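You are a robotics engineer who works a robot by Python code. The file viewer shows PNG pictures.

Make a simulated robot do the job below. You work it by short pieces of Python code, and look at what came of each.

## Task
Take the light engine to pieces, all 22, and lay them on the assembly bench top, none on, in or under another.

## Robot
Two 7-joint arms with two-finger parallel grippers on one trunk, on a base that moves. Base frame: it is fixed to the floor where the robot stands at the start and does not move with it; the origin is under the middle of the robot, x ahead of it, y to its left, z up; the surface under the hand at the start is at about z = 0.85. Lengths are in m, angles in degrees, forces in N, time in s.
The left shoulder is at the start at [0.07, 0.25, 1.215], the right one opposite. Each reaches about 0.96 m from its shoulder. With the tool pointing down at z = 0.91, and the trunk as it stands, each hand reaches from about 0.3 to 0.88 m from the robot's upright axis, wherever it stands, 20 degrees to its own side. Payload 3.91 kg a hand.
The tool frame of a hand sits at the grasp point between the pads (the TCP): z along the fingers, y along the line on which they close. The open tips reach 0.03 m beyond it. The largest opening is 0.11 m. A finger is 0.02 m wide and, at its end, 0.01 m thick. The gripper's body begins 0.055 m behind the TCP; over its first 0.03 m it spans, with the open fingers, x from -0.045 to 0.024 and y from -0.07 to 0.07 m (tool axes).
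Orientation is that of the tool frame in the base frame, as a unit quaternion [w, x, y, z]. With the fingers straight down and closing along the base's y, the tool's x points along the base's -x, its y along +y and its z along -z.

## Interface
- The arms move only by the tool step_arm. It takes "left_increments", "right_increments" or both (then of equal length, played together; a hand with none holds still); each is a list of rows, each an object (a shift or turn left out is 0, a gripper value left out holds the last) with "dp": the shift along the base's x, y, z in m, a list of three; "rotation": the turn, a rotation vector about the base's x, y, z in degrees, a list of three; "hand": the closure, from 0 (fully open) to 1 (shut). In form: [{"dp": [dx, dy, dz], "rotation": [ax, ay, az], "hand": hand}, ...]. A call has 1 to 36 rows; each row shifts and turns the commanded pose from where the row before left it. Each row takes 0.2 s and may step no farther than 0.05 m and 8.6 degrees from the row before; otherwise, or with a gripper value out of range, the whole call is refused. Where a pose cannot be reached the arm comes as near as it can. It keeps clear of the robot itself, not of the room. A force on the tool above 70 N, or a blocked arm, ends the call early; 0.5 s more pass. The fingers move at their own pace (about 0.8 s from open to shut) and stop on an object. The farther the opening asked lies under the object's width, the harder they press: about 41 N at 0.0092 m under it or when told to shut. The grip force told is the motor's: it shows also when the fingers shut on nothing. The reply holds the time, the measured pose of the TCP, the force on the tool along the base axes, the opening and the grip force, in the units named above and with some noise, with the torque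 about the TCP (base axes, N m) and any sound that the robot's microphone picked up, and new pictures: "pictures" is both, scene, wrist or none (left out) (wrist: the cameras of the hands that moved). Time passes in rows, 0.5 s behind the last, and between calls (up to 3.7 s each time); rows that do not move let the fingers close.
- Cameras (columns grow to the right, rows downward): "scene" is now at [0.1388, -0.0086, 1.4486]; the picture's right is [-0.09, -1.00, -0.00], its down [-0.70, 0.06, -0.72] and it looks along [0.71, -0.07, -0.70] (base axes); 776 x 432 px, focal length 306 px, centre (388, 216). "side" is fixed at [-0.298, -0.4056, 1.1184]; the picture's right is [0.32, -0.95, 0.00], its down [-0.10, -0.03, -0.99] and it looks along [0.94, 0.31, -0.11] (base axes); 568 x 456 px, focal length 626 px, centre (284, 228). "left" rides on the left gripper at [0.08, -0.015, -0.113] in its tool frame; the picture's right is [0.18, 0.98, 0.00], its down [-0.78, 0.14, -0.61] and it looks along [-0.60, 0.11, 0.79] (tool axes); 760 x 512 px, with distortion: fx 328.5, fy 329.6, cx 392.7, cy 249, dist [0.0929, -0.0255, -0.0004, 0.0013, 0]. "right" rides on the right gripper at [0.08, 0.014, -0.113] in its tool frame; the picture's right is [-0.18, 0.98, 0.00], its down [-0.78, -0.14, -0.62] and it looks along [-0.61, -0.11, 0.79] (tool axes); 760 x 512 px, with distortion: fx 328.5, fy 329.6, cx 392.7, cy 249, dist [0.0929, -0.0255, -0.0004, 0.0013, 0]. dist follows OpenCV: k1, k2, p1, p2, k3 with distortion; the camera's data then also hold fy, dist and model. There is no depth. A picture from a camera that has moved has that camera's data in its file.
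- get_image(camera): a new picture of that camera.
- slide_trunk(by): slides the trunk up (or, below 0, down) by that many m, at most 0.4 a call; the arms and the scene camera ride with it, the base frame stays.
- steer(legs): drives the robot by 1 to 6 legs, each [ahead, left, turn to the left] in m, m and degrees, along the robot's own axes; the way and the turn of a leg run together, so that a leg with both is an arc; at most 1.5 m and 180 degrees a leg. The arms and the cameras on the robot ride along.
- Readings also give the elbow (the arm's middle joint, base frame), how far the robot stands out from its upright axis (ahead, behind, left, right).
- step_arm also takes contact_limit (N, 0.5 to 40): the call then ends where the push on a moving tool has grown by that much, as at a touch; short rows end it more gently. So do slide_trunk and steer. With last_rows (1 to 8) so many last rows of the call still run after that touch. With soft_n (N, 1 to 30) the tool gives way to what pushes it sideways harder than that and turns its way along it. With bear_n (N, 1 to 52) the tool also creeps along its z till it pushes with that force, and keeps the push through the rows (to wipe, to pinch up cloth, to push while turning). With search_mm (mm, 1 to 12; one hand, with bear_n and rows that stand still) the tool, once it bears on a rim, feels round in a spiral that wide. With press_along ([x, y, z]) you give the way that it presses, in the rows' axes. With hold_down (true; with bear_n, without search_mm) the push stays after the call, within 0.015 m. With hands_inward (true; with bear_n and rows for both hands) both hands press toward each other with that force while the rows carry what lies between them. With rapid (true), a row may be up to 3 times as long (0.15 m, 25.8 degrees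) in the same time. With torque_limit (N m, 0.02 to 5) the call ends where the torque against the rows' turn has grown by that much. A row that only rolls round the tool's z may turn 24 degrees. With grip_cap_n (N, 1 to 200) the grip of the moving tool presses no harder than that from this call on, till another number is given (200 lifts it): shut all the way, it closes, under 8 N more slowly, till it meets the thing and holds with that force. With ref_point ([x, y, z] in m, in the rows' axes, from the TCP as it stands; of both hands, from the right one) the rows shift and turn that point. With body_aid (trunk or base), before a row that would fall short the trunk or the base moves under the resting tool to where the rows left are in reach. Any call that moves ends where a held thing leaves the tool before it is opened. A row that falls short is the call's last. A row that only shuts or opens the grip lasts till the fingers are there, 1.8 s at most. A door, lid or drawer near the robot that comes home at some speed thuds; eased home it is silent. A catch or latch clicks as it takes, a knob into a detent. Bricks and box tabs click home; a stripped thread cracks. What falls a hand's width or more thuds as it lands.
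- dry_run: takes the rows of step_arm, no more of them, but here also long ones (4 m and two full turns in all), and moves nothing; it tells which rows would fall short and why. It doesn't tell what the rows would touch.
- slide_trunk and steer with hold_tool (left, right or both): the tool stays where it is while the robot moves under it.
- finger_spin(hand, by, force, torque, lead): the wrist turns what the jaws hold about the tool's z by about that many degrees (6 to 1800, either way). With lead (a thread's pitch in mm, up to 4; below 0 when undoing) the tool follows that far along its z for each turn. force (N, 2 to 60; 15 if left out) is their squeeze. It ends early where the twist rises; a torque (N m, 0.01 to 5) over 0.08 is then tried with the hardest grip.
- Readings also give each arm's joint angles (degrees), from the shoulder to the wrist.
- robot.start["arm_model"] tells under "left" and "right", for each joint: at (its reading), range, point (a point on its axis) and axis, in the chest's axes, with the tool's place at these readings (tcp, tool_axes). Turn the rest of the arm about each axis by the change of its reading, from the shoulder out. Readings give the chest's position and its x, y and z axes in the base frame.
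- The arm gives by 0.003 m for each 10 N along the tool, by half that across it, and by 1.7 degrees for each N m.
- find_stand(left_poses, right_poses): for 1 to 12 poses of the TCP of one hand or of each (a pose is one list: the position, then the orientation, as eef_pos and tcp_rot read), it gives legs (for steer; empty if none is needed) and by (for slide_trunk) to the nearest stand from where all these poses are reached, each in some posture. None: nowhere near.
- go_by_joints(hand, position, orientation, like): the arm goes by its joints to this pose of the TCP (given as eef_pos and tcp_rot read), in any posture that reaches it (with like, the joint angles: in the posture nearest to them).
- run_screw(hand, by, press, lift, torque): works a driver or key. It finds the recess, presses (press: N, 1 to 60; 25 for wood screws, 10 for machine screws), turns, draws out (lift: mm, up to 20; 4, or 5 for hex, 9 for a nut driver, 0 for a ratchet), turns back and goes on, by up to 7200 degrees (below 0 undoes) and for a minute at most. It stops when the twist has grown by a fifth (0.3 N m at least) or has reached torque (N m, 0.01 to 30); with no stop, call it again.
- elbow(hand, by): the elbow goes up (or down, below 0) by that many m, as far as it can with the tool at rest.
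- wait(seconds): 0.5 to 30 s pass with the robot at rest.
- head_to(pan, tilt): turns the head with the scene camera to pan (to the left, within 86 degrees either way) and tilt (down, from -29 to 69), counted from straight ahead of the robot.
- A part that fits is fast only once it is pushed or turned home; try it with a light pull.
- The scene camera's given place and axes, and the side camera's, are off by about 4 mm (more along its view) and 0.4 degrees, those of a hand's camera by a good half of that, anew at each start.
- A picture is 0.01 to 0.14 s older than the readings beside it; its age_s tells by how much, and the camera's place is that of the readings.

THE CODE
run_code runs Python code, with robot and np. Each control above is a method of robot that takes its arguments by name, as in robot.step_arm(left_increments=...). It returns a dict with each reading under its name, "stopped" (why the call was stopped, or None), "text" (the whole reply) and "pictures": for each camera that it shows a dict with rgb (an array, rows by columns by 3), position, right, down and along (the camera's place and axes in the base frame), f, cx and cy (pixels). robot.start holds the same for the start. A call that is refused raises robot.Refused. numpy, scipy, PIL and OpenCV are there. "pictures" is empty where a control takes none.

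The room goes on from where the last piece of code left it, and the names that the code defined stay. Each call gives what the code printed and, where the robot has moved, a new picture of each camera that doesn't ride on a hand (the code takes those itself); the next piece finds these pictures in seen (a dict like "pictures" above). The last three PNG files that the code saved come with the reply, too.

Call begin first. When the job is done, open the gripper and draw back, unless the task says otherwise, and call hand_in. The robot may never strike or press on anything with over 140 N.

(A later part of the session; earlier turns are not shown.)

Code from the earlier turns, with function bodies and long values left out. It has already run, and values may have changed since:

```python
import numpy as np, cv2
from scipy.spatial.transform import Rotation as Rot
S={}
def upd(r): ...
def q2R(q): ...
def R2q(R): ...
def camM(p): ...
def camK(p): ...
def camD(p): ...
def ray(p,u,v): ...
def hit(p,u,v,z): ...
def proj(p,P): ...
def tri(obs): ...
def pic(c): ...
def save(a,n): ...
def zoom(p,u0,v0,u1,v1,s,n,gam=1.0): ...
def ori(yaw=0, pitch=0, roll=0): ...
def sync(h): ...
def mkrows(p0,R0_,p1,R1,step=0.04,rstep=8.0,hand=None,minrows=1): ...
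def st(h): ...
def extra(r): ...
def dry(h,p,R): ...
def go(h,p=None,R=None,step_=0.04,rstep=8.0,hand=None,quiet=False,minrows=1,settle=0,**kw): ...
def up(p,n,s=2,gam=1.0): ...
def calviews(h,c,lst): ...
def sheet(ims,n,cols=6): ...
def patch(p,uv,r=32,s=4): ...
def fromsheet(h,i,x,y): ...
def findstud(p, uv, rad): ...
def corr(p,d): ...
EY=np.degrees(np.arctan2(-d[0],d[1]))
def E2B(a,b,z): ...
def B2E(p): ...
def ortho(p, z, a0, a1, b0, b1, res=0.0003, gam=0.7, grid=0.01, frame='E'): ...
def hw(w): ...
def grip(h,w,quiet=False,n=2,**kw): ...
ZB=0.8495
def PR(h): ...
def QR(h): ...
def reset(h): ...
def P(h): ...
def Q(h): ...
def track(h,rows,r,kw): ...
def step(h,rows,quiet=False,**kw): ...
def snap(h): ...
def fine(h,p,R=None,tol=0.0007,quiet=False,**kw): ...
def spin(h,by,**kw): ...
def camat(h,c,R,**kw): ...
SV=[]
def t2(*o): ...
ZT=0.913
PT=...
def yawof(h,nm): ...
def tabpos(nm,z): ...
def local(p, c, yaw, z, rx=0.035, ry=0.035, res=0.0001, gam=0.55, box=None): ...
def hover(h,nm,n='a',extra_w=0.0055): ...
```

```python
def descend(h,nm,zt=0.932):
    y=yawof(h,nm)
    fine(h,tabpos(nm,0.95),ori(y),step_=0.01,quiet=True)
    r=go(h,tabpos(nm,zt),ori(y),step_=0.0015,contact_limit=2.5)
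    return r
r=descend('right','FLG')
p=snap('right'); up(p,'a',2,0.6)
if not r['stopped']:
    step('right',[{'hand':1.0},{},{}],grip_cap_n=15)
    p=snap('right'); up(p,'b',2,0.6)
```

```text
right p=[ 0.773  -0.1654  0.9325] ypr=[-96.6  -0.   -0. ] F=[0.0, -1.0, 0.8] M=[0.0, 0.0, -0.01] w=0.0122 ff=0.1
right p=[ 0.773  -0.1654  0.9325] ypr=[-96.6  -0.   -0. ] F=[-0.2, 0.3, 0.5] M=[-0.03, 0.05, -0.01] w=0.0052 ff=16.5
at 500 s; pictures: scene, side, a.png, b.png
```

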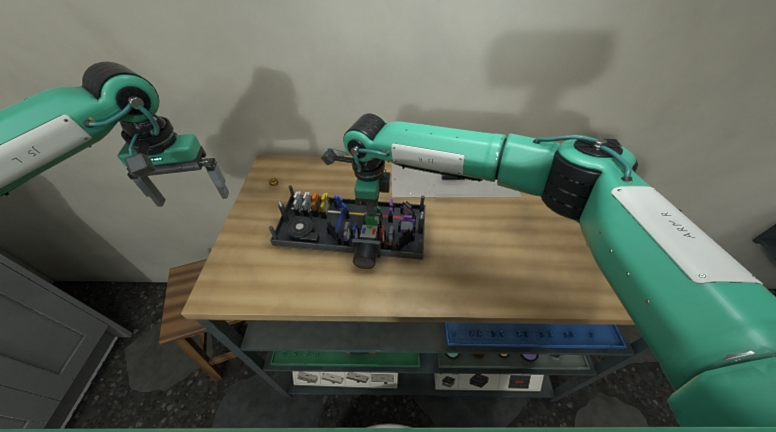

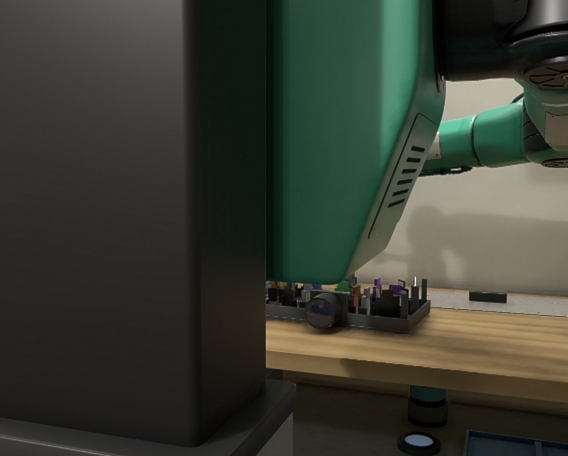

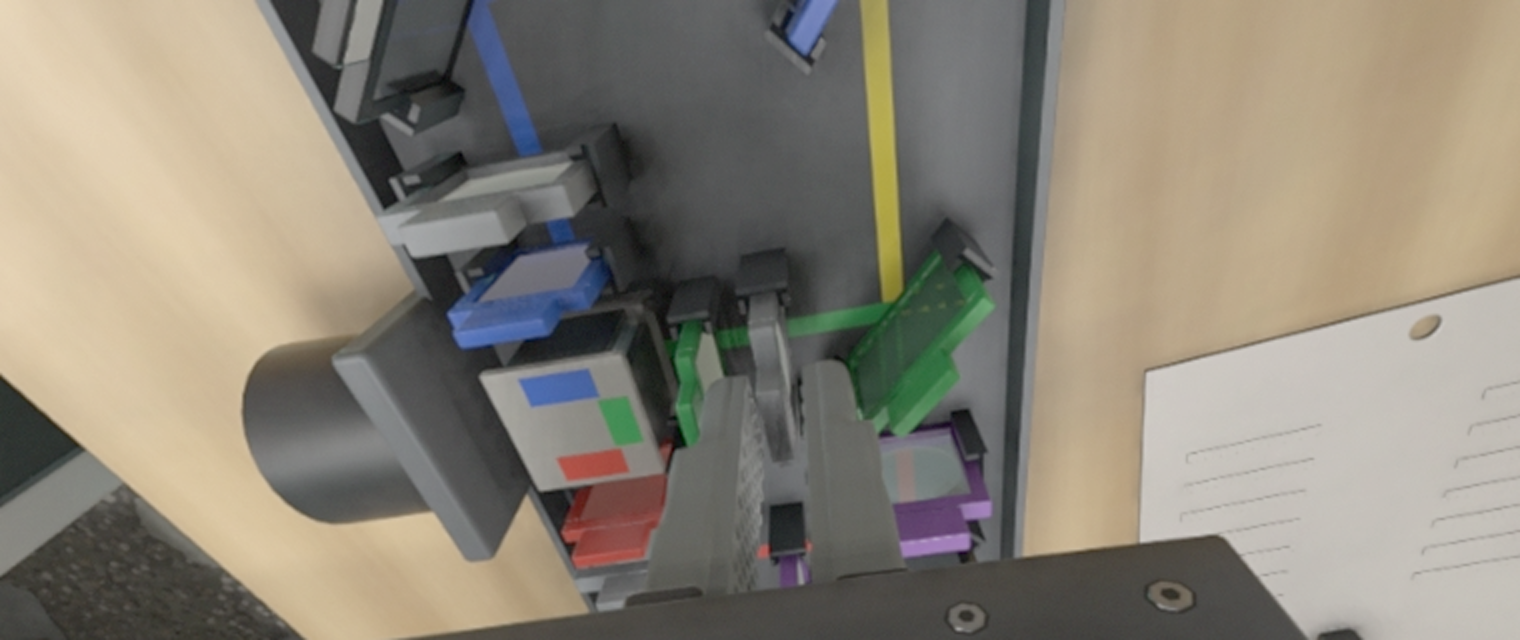

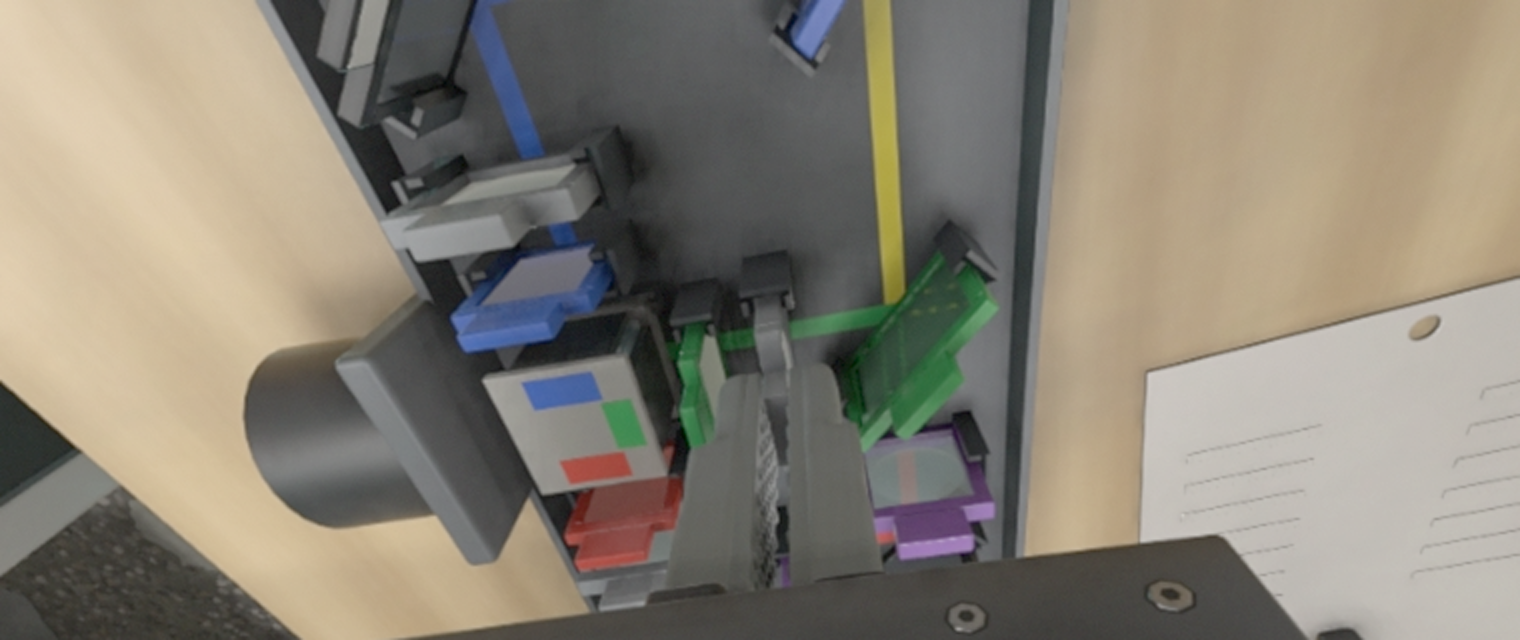

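```python
p0=P('right')
for dz in (0.004,0.008):
    r=go('right',p0+[0,0,dz],step_=0.001,contact_limit=6,settle=3)
    if r['stopped']: break
p=snap('right'); up(p,'a',2,0.6)
```

```text
right p=[ 0.7727 -0.1654  0.9364] ypr=[-96.5  -0.    0.1] F=[0.0, 1.8, -1.3] M=[0.12, 0.02, -0.05] w=0.0052 ff=17.5
right p=[ 0.7732 -0.1654  0.9402] ypr=[-96.6   0.    0. ] F=[-2.3, 1.8, -0.6] M=[0.18, 0.16, -0.04] w=0.0052 ff=17.2
at 503 s; pictures: scene, side, a.png
```

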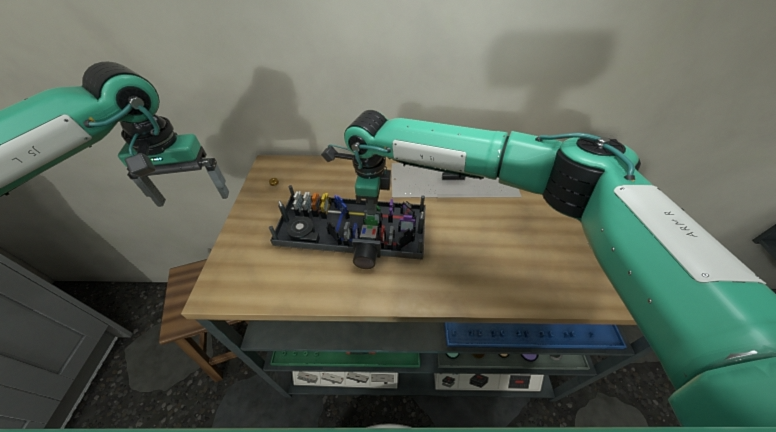

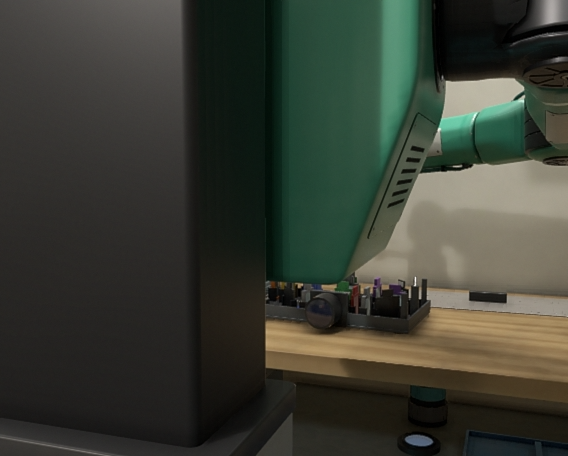

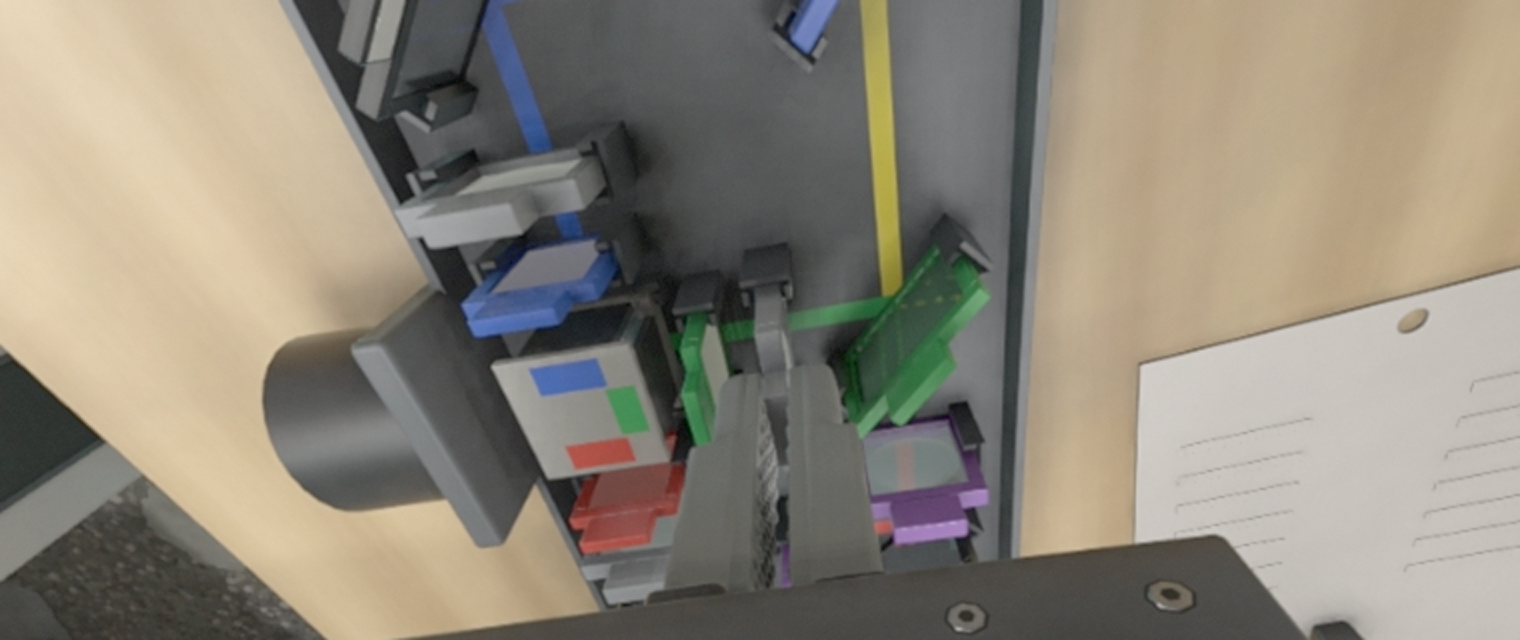

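```python
r=go('right',p0+[0,0,0.04],step_=0.002,contact_limit=6)
if not r['stopped']:
    go('right',p0+[0,0,0.09],step_=0.01)
    go('right',[0.70,-0.44,1.02],ori(-90),step_=0.03)
    p=snap('right'); up(p,'a',2,0.6); ph=p
    s=pic('scene'); uv=proj(s,P('right')+[0,0,-0.04]).astype(int); zoom(s,uv[0]-50,uv[1]-50,uv[0]+50,uv[1]+50,7,'b',0.7)
    s=pic('side'); uv=proj(s,P('right')+[0,0,-0.04]).astype(int); print(uv)
```

```text
right p=[ 0.7733 -0.1653  0.9724] ypr=[-96.5   0.1   0.1] F=[0.2, -0.3, 0.2] M=[0.0, 0.04, 0.0] w=0.0052 ff=17.2
right p=[ 0.7731 -0.1651  1.0224] ypr=[-96.5   0.1   0.1] F=[0.5, -0.3, -0.7] M=[0.0, 0.02, 0.01] w=0.0052 ff=17.3
right p=[ 0.7017 -0.4403  1.0194] ypr=[-90.1  -0.1  -0. ] F=[1.0, 0.7, -0.2] M=[0.03, -0.03, -0.02] w=0.0052 ff=16.3
[514 251]
at 511 s; pictures: scene, side, a.png, b.png
```

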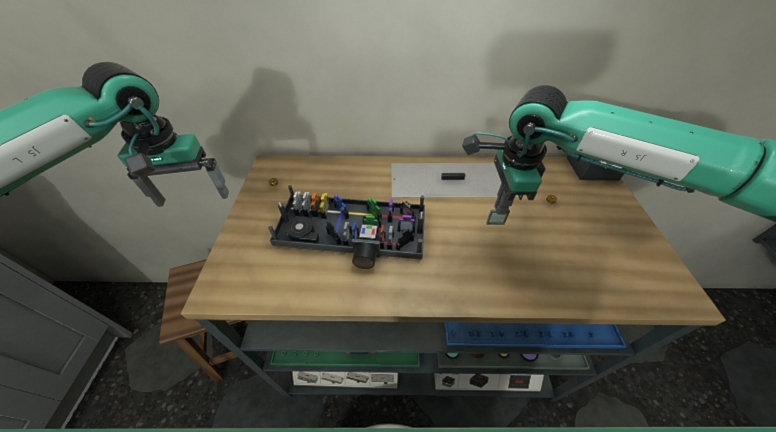

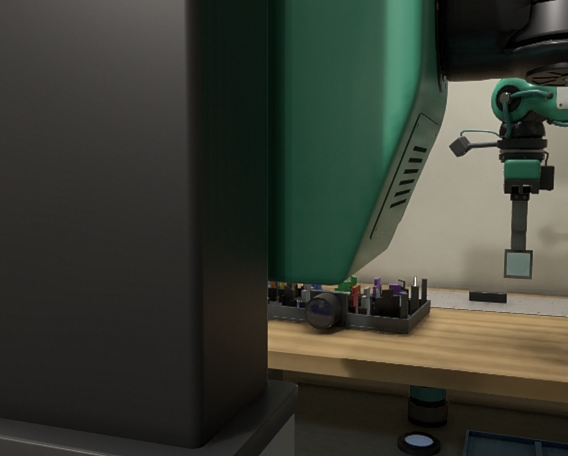

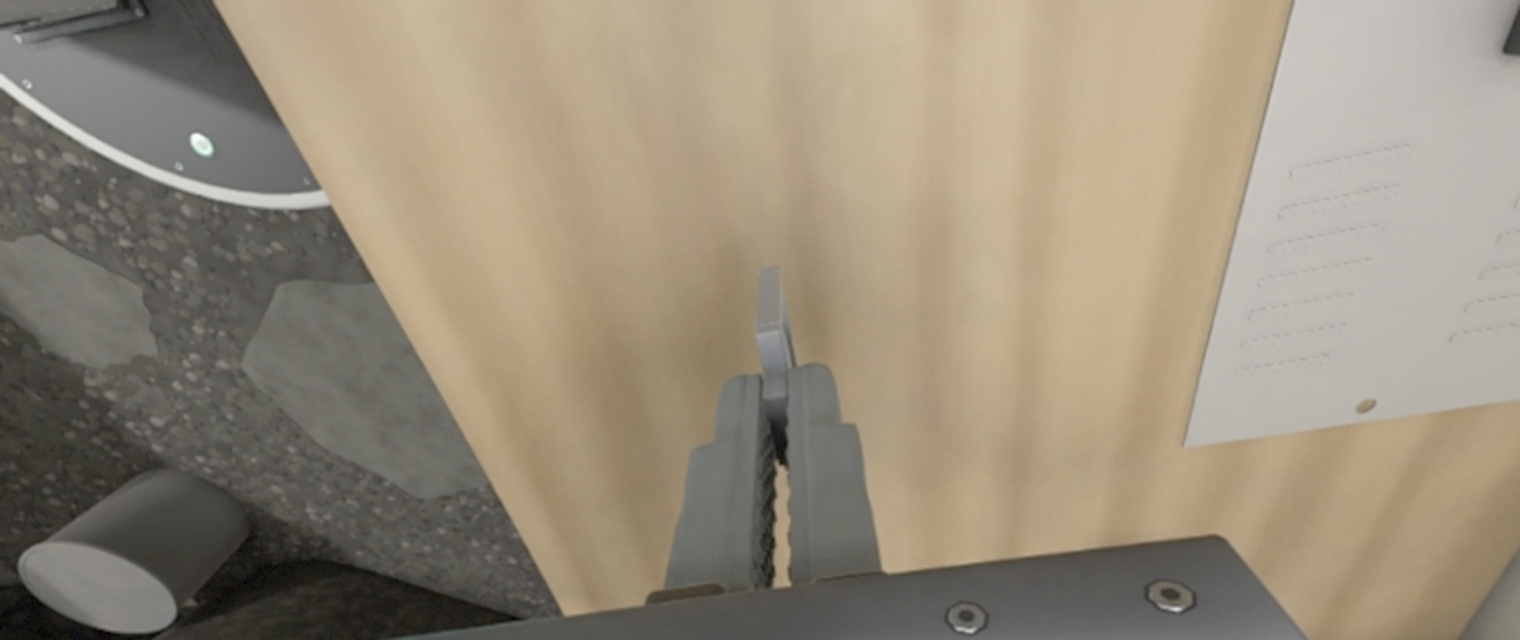

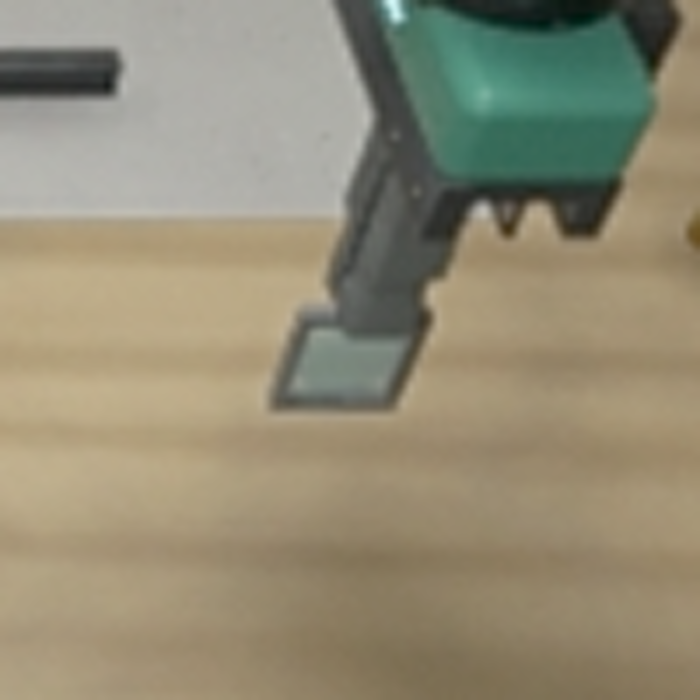

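```python
def toolpt(p,u,v,xt):
    d=p['R'].inv().apply(ray(p,u,v)); o=p['R'].inv().apply(p['position']-p['tcp']); return o+d*(xt-o[0])/d[0]
print(toolpt(ph,770/2,267/2,0.018),toolpt(ph,768/2,327/2,0.018))
TH=42.
def layR(h,th=TH,head=0):
    return Rot.from_euler('z',head,degrees=True)*Rot.from_euler('y',-(90-th),degrees=True)*ori(-90 if h=='right' else 90)
def laypose(X,Y,ZL,t,gap,th=TH):
    c,s=np.cos(np.radians(th)),np.sin(np.radians(th))
    # pivot = lower bottom edge at (X,Y,ZB+gap)
    return np.array([X-ZL*c+t/2*s,Y,ZB+gap+ZL*s+t/2*c])
ZL=0.073
tp=laypose(0.80,-0.44,ZL,0.006,0.012); print(tp)
print(dry('right',tp+[0,0,0.05],layR('right')))
go('right',tp+[0,0,0.05],layR('right'),step_=0.03,rstep=6)
print(S['right_joint angles'],S['right_elbow'])
fine('right',tp,layR('right'),step_=0.01)
r=go('right',tp+[0,0,-0.018],layR('right'),step_=0.0008,contact_limit=1.8)
print('gap at stop',P('right')[2]-(tp[2]-0.012))
p=snap('right'); up(p,'a',2,0.6)
```

```text
[0.018  0.0008 0.0676] [0.018  0.0011 0.0284]
[ 0.7478 -0.44    0.9126]
every row is in reach
right p=[ 0.747  -0.4404  0.9629] ypr=[-90.1   0.1  48.1] F=[0.0, 0.3, -0.4] M=[0.01, -0.01, 0.01] w=0.0052 ff=17.3
[71.2, 54.1, -91.9, 119.0, -156.8, 66.1, -8.5] [0.4375, -0.7679, 1.1609]
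right p=[ 0.7475 -0.44    0.9127] ypr=[-90.1   0.   48. ] F=[-0.5, 0.5, 1.0] M=[0.01, 0.01, -0.03] w=0.0052 ff=16.9 err mm [-0.2  0.   0.1]
  >> stopped in row 18 (right hand): the force on the tool changed by as much as was asked; the commanded pose now  []
right p=[ 0.7458 -0.4411  0.9015] ypr=[-90.2   0.2  48.2] F=[0.5, -0.2, 0.0] M=[-0.03, 0.0, 0.02] w=0.0052 ff=16.8
gap at stop 0.0009240312593711275
at 519 s; pictures: scene, side, a.png
```

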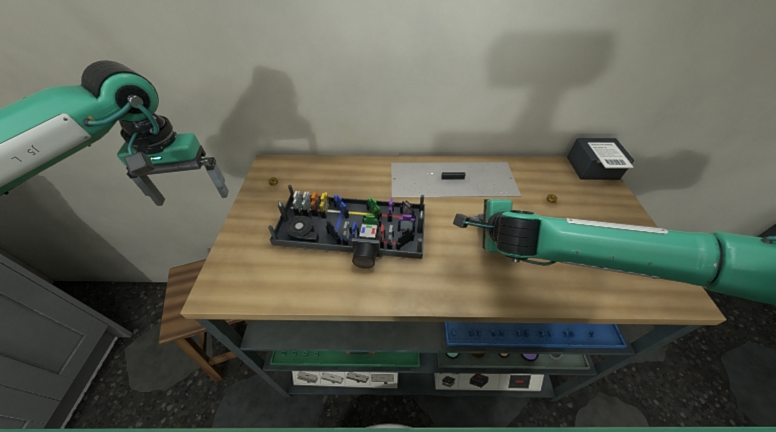

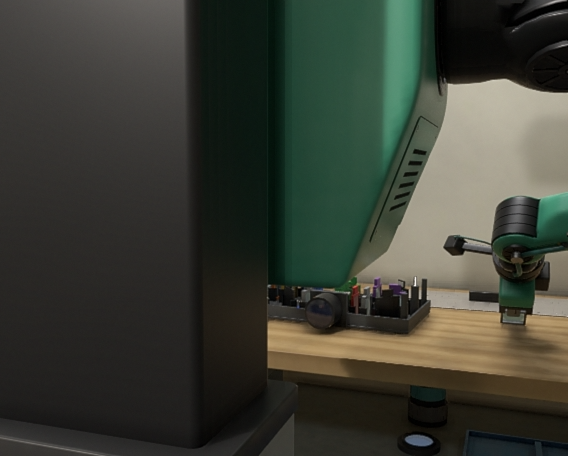

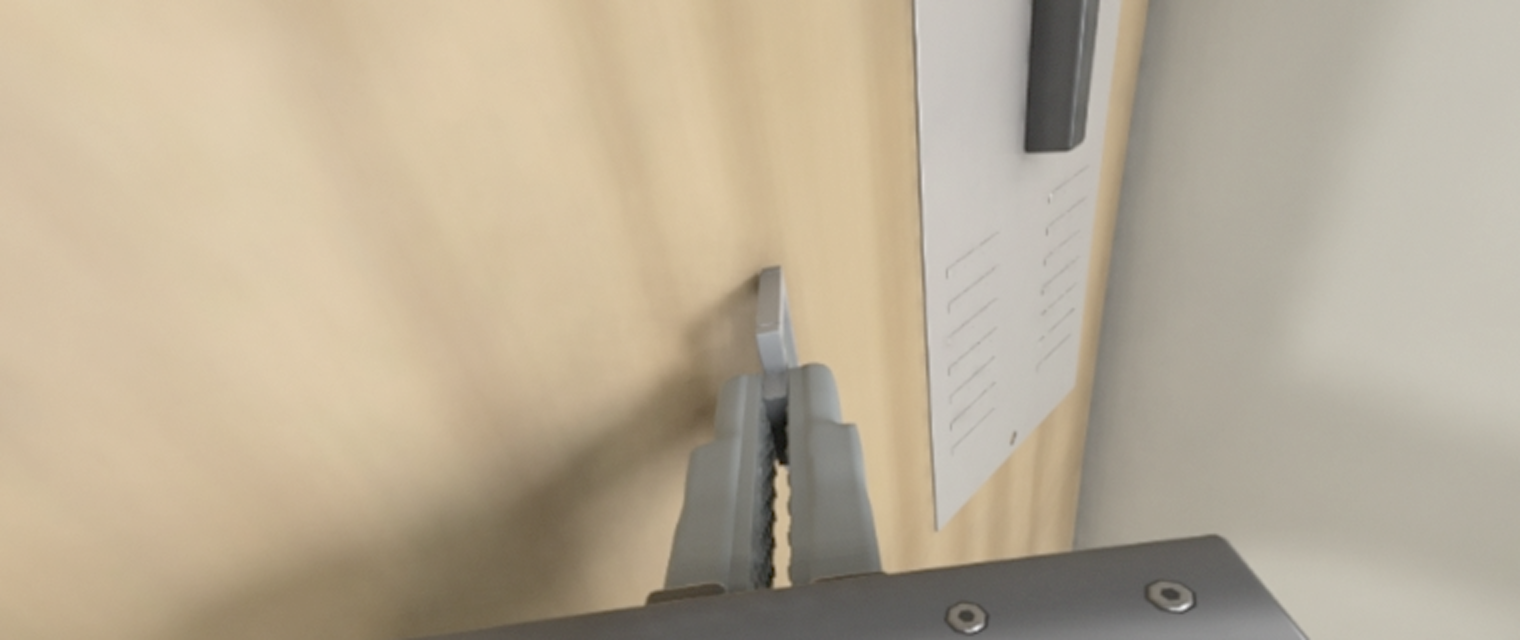

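```python
def lower(h,t,L=0.055,ov=0.012,th=TH,w=None,head=0):
    w=w or t+0.014
    c,s=np.cos(np.radians(th)),np.sin(np.radians(th))
    H=Rot.from_euler('z',head,degrees=True)
    hE=0.002+ov*s+0.010*c; xE=-np.sqrt(L*L-hE*hE)
    zf=ZB+0.002+0.010*c+0.03*s+w/2*c
    dx=(xE+L*c)+(w-t)/2*s
    # open while lifting the centre so that the lower finger stays put
    step(h,[{'hand':hw(t+0.004)},{},{}],quiet=True)
    step(h,[{'hand':hw(w),'dp':list(H.apply([0.002*s,0,0.002*c]))},{},{}],quiet=True)
    p=P(h)+H.apply([dx-0.002*s,0,0]); p[2]=zf
    return go(h,p,Q(h),step_=0.0015,contact_limit=3)
r=lower('right',0.006)
p=snap('right'); up(p,'a',2,0.6)
```

```text
right p=[ 0.741  -0.4414  0.8871] ypr=[-90.1   0.1  47.9] F=[-0.8, -0.4, -0.1] M=[-0.01, 0.01, 0.03] w=0.0205 ff=0.0
at 524 s; pictures: scene, side, a.png
```

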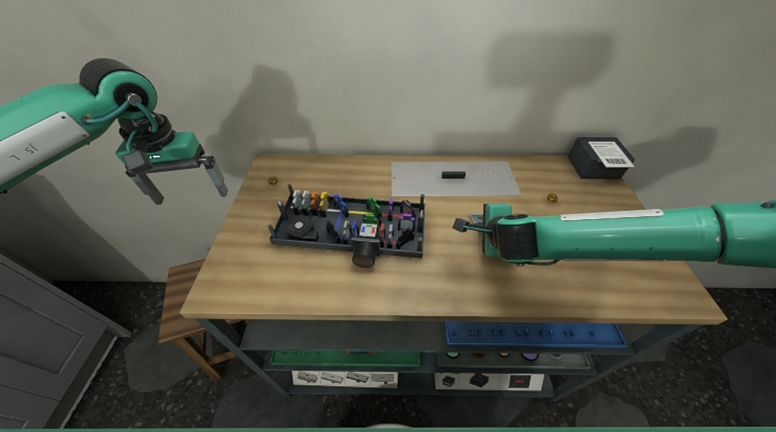

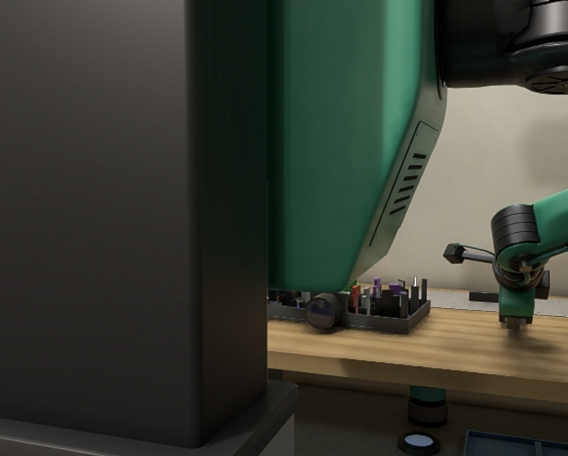

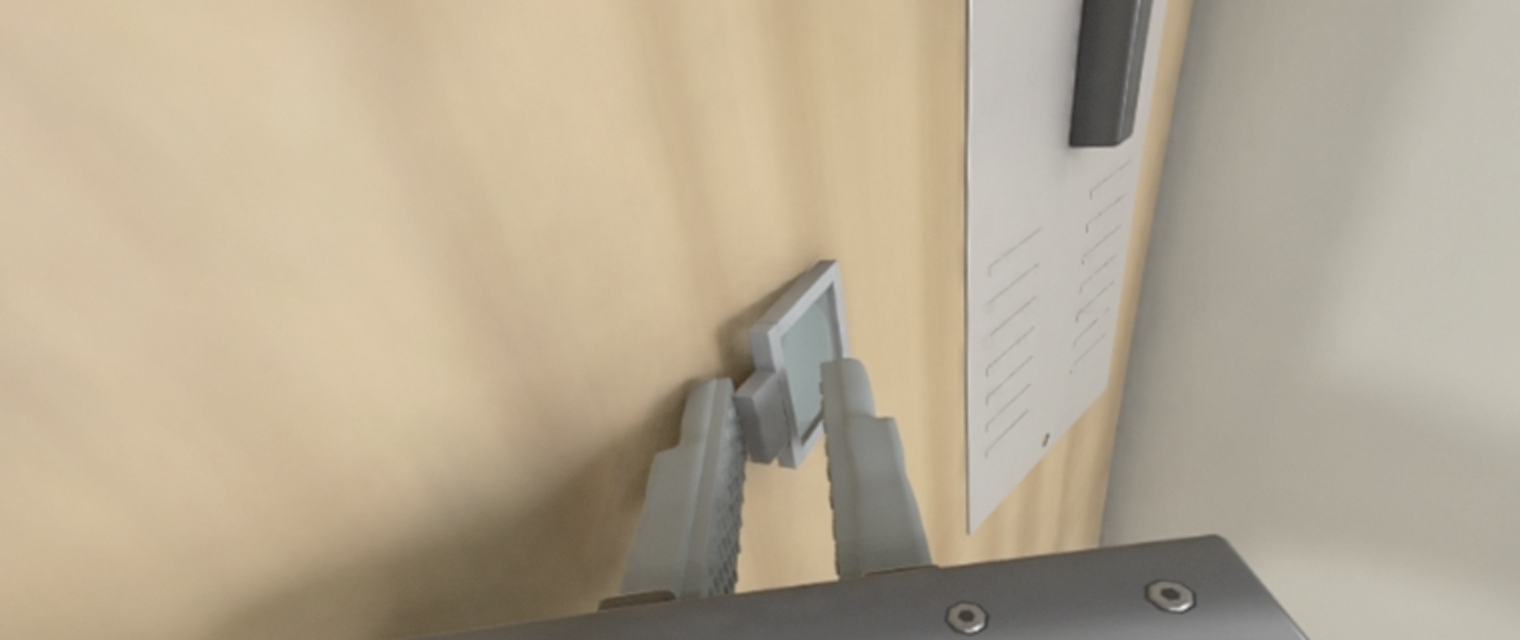

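```python
def withdraw(h,head=0):
    H=Rot.from_euler('z',head,degrees=True)
    go(h,P(h)+H.apply([-0.024,0,0]),Q(h),step_=0.0012,quiet=True)
    p=snap(h)
    go(h,P(h)+H.apply([-0.005,0,0.05]),Q(h),step_=0.015,quiet=True)
    return p
p=withdraw('right'); up(p,'a',2,0.6)
go('right',[0.76,-0.44,1.0],ori(-60),rstep=7)
p=snap('right'); up(p,'b',2,0.6)
```

```text
pose jump [ 6.2 -1.7  2.8]
right p=[ 0.7596 -0.4393  1.0007] ypr=[-59.9  -0.   -0.3] F=[-0.7, -1.4, 0.8] M=[-0.01, -0.02, 0.03] w=0.0205 ff=0.1
at 532 s; pictures: scene, side, a.png, b.png
```

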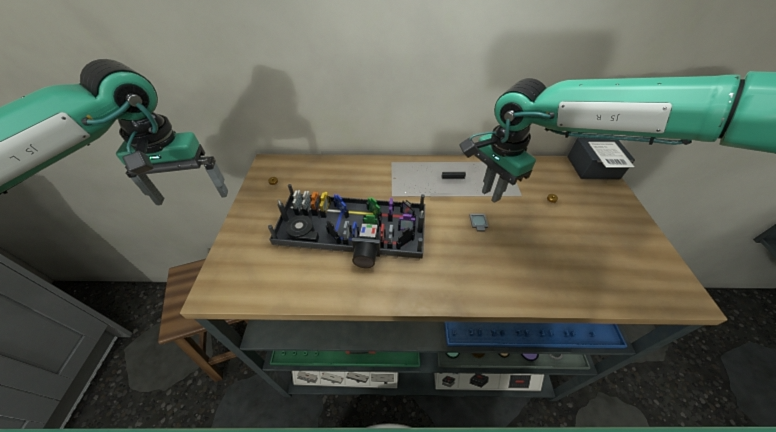

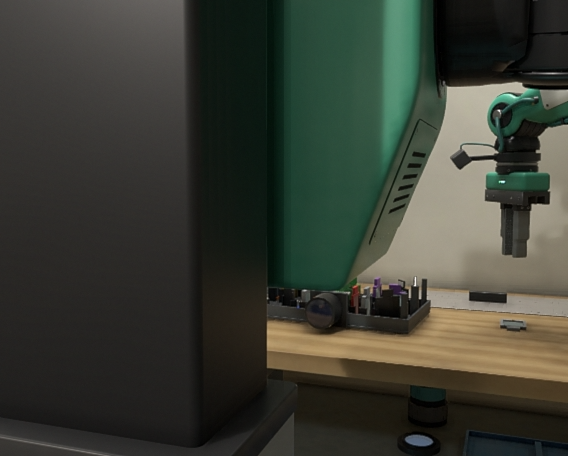

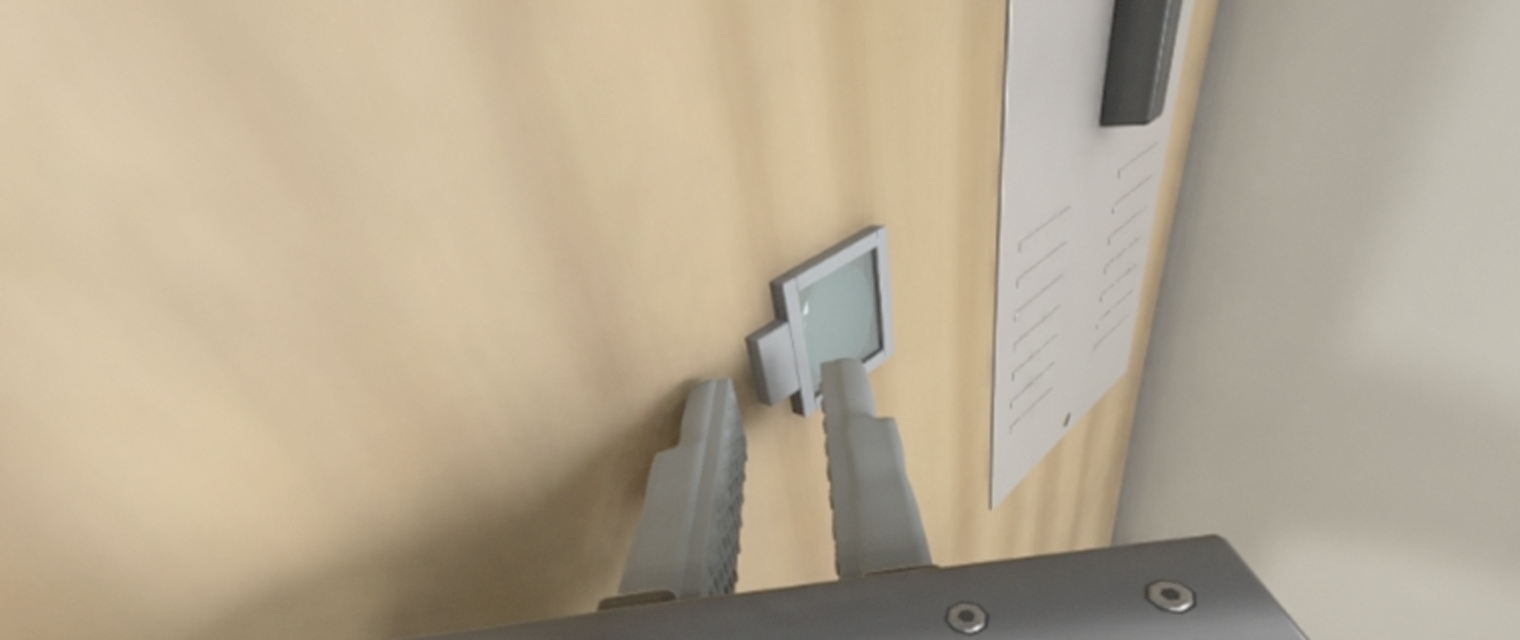

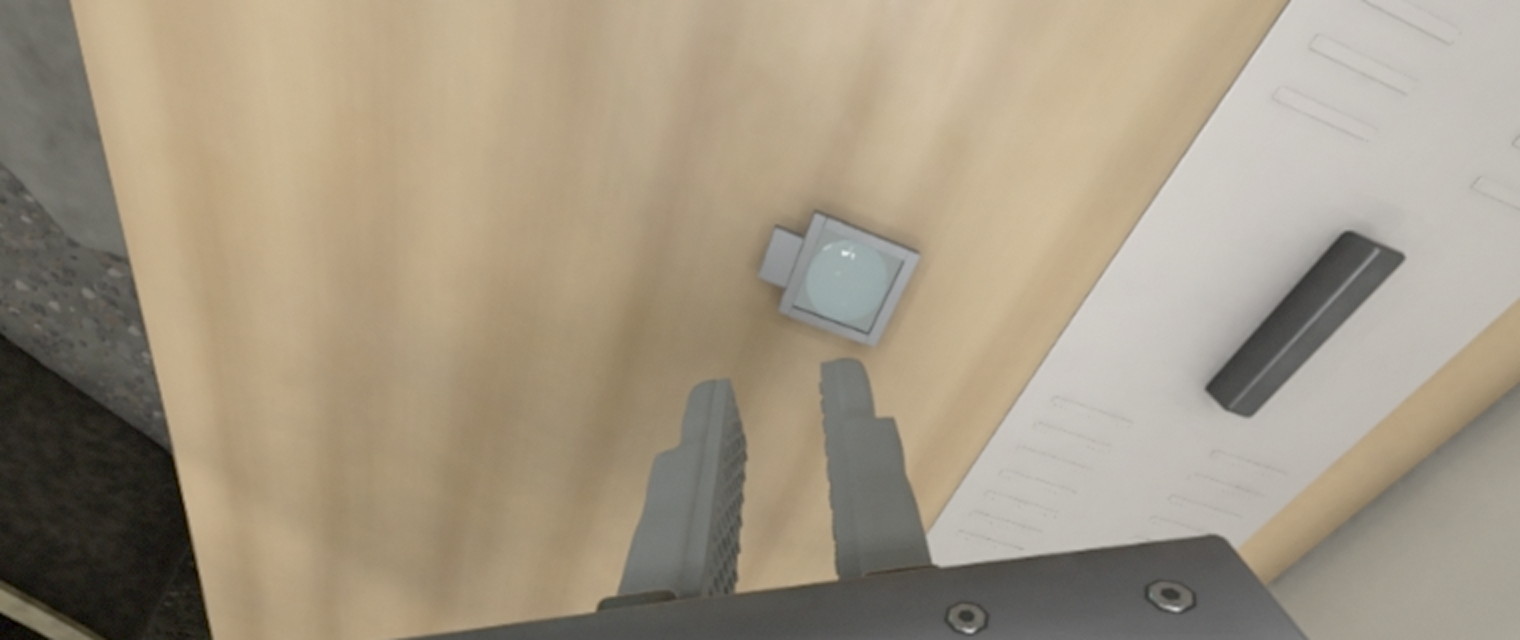

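```python
HIST=[]
_step=step
def step(h,rows,quiet=False,**kw):
    p0=P(h); r=_step(h,rows,quiet,**kw)
    HIST.append((h,S['t'],p0,sum(np.array(w.get('dp',[0,0,0]),float) for w in rows),PR(h),S['chest position'],S[h+'_elbow'],r['stopped']))
    return r
class Halt(Exception): pass
def pull(h,nm):
    t=PT[nm][3]/1000
    r=descend(h,nm)
    if r['stopped']: up(snap(h),'a',2,0.6); raise Halt('touch on the way down')
    step(h,[{'hand':1.0},{},{}],grip_cap_n=15)
    if not (t-0.003<S[h+'_grip_width']<t+0.002): up(snap(h),'a',2,0.6); raise Halt('odd width')
    p0=P(h)
    r=go(h,p0+[0,0,0.012],step_=0.001,contact_limit=7,settle=2)
    if r['stopped']: up(snap(h),'a',2,0.6); raise Halt('pull 1')
    r=go(h,p0+[0,0,0.04],step_=0.002,contact_limit=6,quiet=True)
    if r['stopped']: up(snap(h),'a',2,0.6); raise Halt('pull 2')
    r=go(h,p0+[0,0,0.095],step_=0.012)
    if r['stopped'] or S[h+'_grip_width']<t-0.003: raise Halt('lift')
    return snap(h)
def lay(h,nm,X,Y,head=0,ZL=0.073):
    t=PT[nm][3]/1000; R=layR(h,head=head); H=Rot.from_euler('z',head,degrees=True)
    tp=laypose(0,0,ZL,t,0.012); tp=H.apply(tp)+[X,Y,0]
    # carry high, hand upright, then tilt
    Rv=ori((-90 if h=='right' else 90)+head)
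    r=go(h,[tp[0],tp[1],1.025],Rv,step_=0.03,quiet=True)
    if r['stopped'] or 'out of reach' in r['text']: raise Halt('carry')
    d=dry(h,tp+[0,0,-0.025],R)
    if 'every row' not in d: print(d); raise Halt('reach')
    r=go(h,tp+[0,0,0.05],R,step_=0.02,rstep=5,quiet=True,settle=1)
    if r['stopped'] or 'out of reach' in r['text']: raise Halt('tilt')
    fine(h,tp,R,step_=0.01,quiet=True)
    pa=snap(h)
    for k in range(3):
        r=go(h,tp+[0,0,-0.019],R,step_=0.0008,contact_limit=1.9,quiet=True)
        gap=P(h)[2]-(tp[2]-0.012); print('touch gap mm',round(gap*1000,1),bool(r['stopped']),'elbow z',S[h+'_elbow'][2])
        if gap<0.004 or not r['stopped']: break
    if not r['stopped'] or gap>0.004: up(snap(h),'a',2,0.6); raise Halt('no touch as expected')
    lower(h,t,head=head)
    pb=snap(h)
    pc=withdraw(h,head)
    return pa,pb,pc
def crop(p,s=1.25,box=(250,60,530,320)): 
    return cv2.resize((255*(p['rgb'][box[1]:box[3],box[0]:box[2]]/255.)**0.65).astype(np.uint8),None,fx=s,fy=s,interpolation=cv2.INTER_CUBIC)
DONE={'FLG':(0.80,-0.44)}
def do(h,nm,X,Y,head=0,ZL=0.073):
    p0=pull(h,nm); ps=lay(h,nm,X,Y,head,ZL); DONE[nm]=(X,Y)
    save(np.hstack([crop(p) for p in (p0,)+ps]),'lay')
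    go(h,[P(h)[0]+0.02,P(h)[1],1.01],ori((-90 if h=='right' else 90)+head),rstep=6,quiet=True)
p=hover('right','FLR')
```

```text
right p=[ 0.7139 -0.2117  0.9846] ypr=[-6.7 -0.1 -0.1] F=[-0.3, 0.1, -0.2] M=[-0.01, -0.04, 0.0] w=0.0114 ff=0.0 err mm [-0.2  0.5 -0.4]
at 535 s; pictures: scene, side, a.png
```

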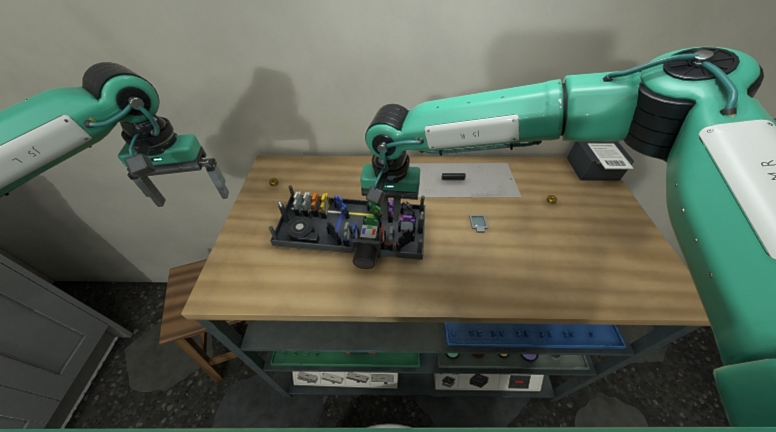

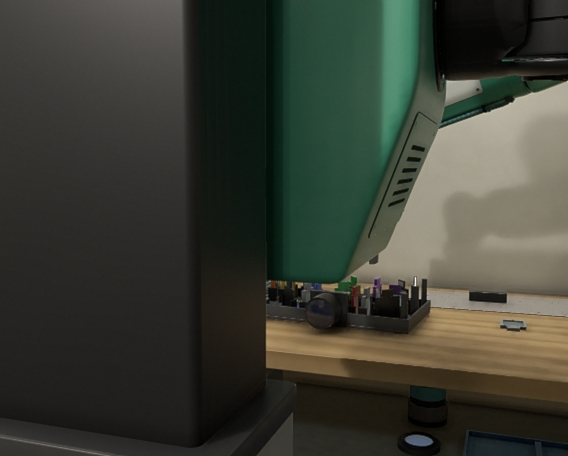

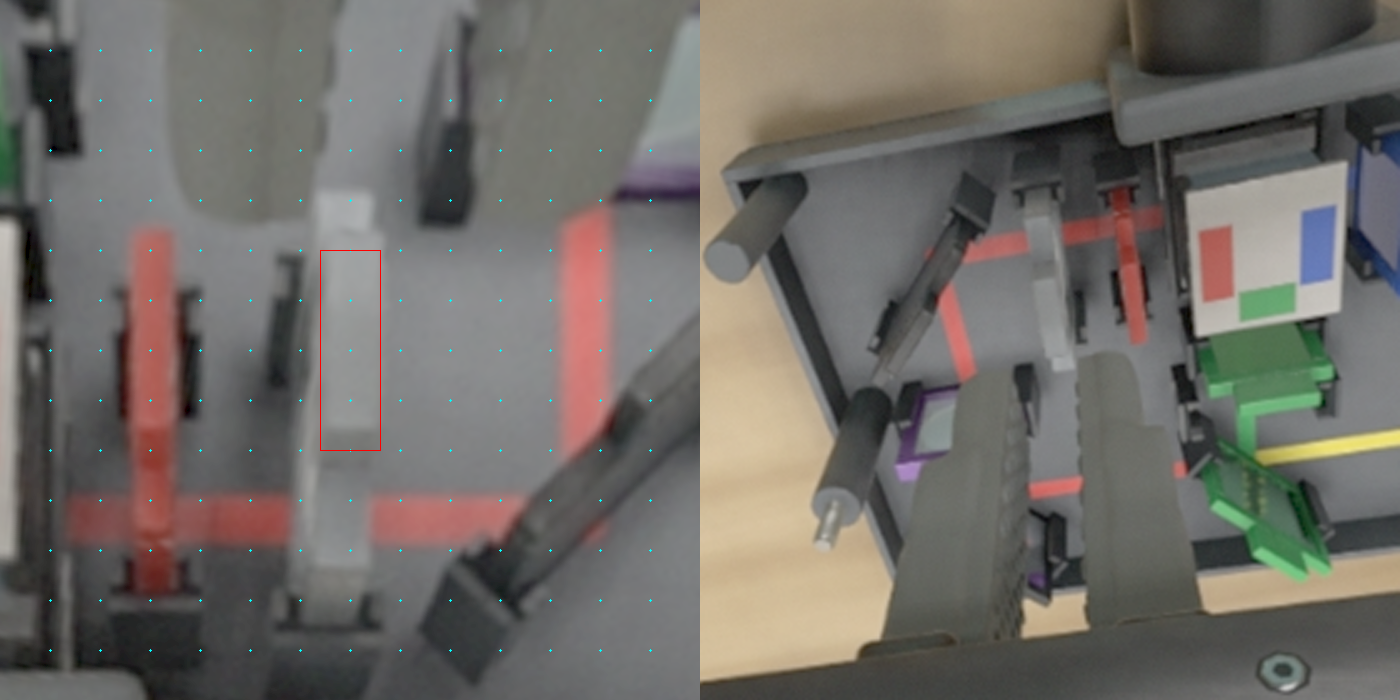

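```python
TRIM={'right':0.001,'left':0.0}
def aim(h,nm,z):
    return tabpos(nm,z)-Rot.from_euler('z',yawof(h,nm),degrees=True).apply([0,TRIM[h],0])
def descend(h,nm,zt=0.932):
    y=yawof(h,nm)
    fine(h,aim(h,nm,0.95),ori(y),step_=0.01,quiet=True)
    return go(h,aim(h,nm,zt),ori(y),step_=0.0015,contact_limit=2.5)
do('right','FLR',0.80,-0.505)
print(dry('right',tabpos('FLB',1.01),ori(yawof('right','FLB'))))
for x in HIST[-14:]: print(x[1],np.round((x[4]-x[2]-x[3])*1000,1),x[5],x[6])
```

```text
right p=[ 0.7143 -0.2129  0.9319] ypr=[-6.6 -0.  -0.1] F=[0.5, 0.2, 0.5] M=[0.0, 0.01, 0.0] w=0.0114 ff=0.2
right p=[ 0.7143 -0.2129  0.9319] ypr=[-6.6 -0.  -0.1] F=[0.5, 0.6, -0.2] M=[0.02, 0.0, -0.02] w=0.0053 ff=15.4
right p=[ 0.7144 -0.2131  0.944 ] ypr=[-6.5 -0.  -0. ] F=[0.6, 1.2, -0.5] M=[0.04, -0.05, -0.06] w=0.0052 ff=14.8
right p=[ 0.7139 -0.2129  1.0263] ypr=[-6.5 -0.   0. ] F=[-0.8, -0.7, -0.4] M=[-0.03, -0.01, 0.0] w=0.0052 ff=14.9
  >> stopped in row 17 (right hand): the force on the tool changed by as much as was asked; the commanded pose now  []
touch gap mm 1.5 True elbow z 1.2121
right p=[ 0.7408 -0.5046  0.8862] ypr=[-90.    0.1  47.8] F=[0.5, -0.4, 0.2] M=[-0.03, 0.0, 0.01] w=0.0197 ff=0.1
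every row is in reach
540.3 [ 0.5  0.5 -0.2] [0.1377, -0.201, 1.2296] [0.5921, -0.5399, 1.2571]
543.3 [ 0.5 -0.7  0.3] [0.1377, -0.2011, 1.2296] [0.59, -0.5426, 1.2625]
546.4 [ 0.3  0.7 -0.1] [0.1376, -0.2012, 1.2296] [0.5889, -0.5456, 1.2777]
547.9 [-1.3 -0.1 -1.9] [0.1376, -0.2012, 1.2296] [0.582, -0.5527, 1.3026]
550.7 [ 0.1 -3.5 -0.2] [0.1374, -0.2023, 1.2313] [0.4694, -0.7394, 1.312]
553.1 [0.1 0.7 1.6] [0.1373, -0.2028, 1.2308] [0.4205, -0.7907, 1.2441]
554.7 [-1.4  0.  -0.3] [0.1373, -0.203, 1.2273] [0.4307, -0.7817, 1.2201]
558.5 [ 0.3 -0.2  8.5] [0.1372, -0.203, 1.2273] [0.4307, -0.7794, 1.2121]
559.5 [ 0.4  0.4 -1.6] [0.1372, -0.203, 1.2273] [0.4363, -0.7789, 1.2129]
560.2 [-1.2  0.1 -0.4] [0.1372, -0.203, 1.2273] [0.436, -0.7782, 1.2149]
564.0 [-0.1  1.3 -0.7] [0.1364, -0.2031, 1.2284] [0.4081, -0.791, 1.1554]
568.4 [ 0.7  0.5 -0.1] [0.1363, -0.2033, 1.2287] [0.3259, -0.7791, 1.0273]
569.6 [-0.7 -1.3  0.5] [0.1362, -0.2033, 1.2287] [0.3302, -0.7897, 1.0486]
571.8 [0.2 1.2 0.9] [0.1361, -0.2043, 1.2353] [0.4552, -0.7367, 1.1031]
at 572 s; pictures: scene, side, lay.png
```

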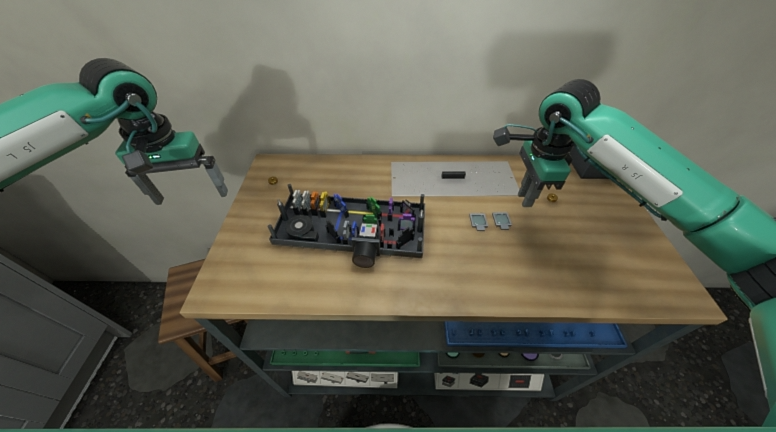

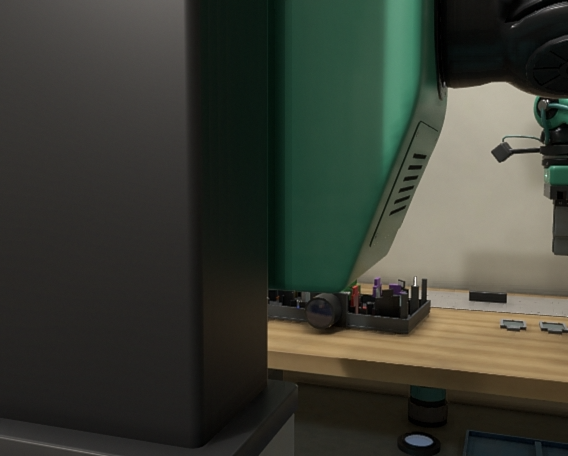

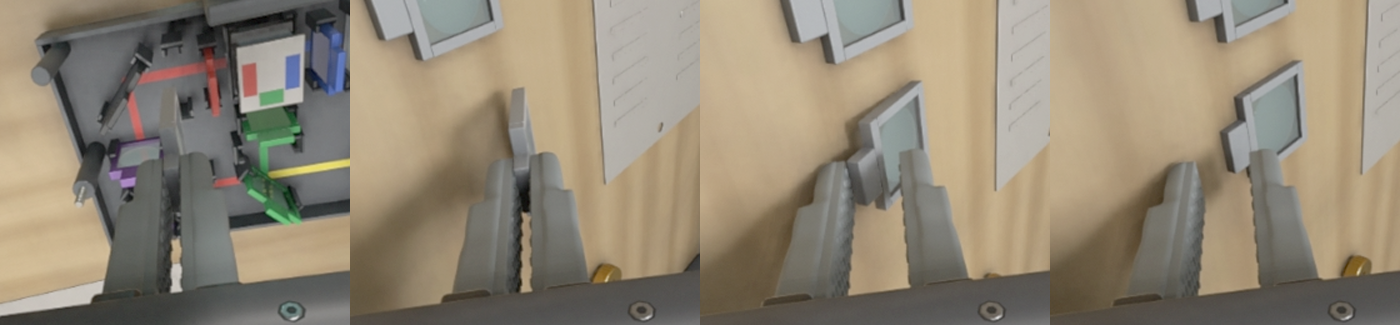

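```python
def withdraw(h,head=0):
    H=Rot.from_euler('z',head,degrees=True)
    go(h,P(h)+H.apply([-0.021,0,0]),Q(h),step_=0.0015,quiet=True)
    p=snap(h)
    go(h,P(h)+H.apply([-0.005,0,0.05]),Q(h),step_=0.015,quiet=True)
    return p
p=hover('right','FLB'); print(S['right_joint angles'],S['right_elbow'])
print(dry('right',tabpos('FLB',0.93),ori(yawof('right','FLB'))))
```

```text
right p=[ 0.7259 -0.1067  0.9853] ypr=[-6.6  0.1 -0. ] F=[0.0, -0.2, 0.2] M=[-0.01, 0.02, -0.02] w=0.0116 ff=0.1 err mm [-0.4 -0.3  0.3]
[76.5, 2.6, -79.6, 77.0, -105.5, 96.3, -101.5] [0.5912, -0.4541, 1.1418]
every row is in reach
at 577 s; pictures: scene, side, a.png
```

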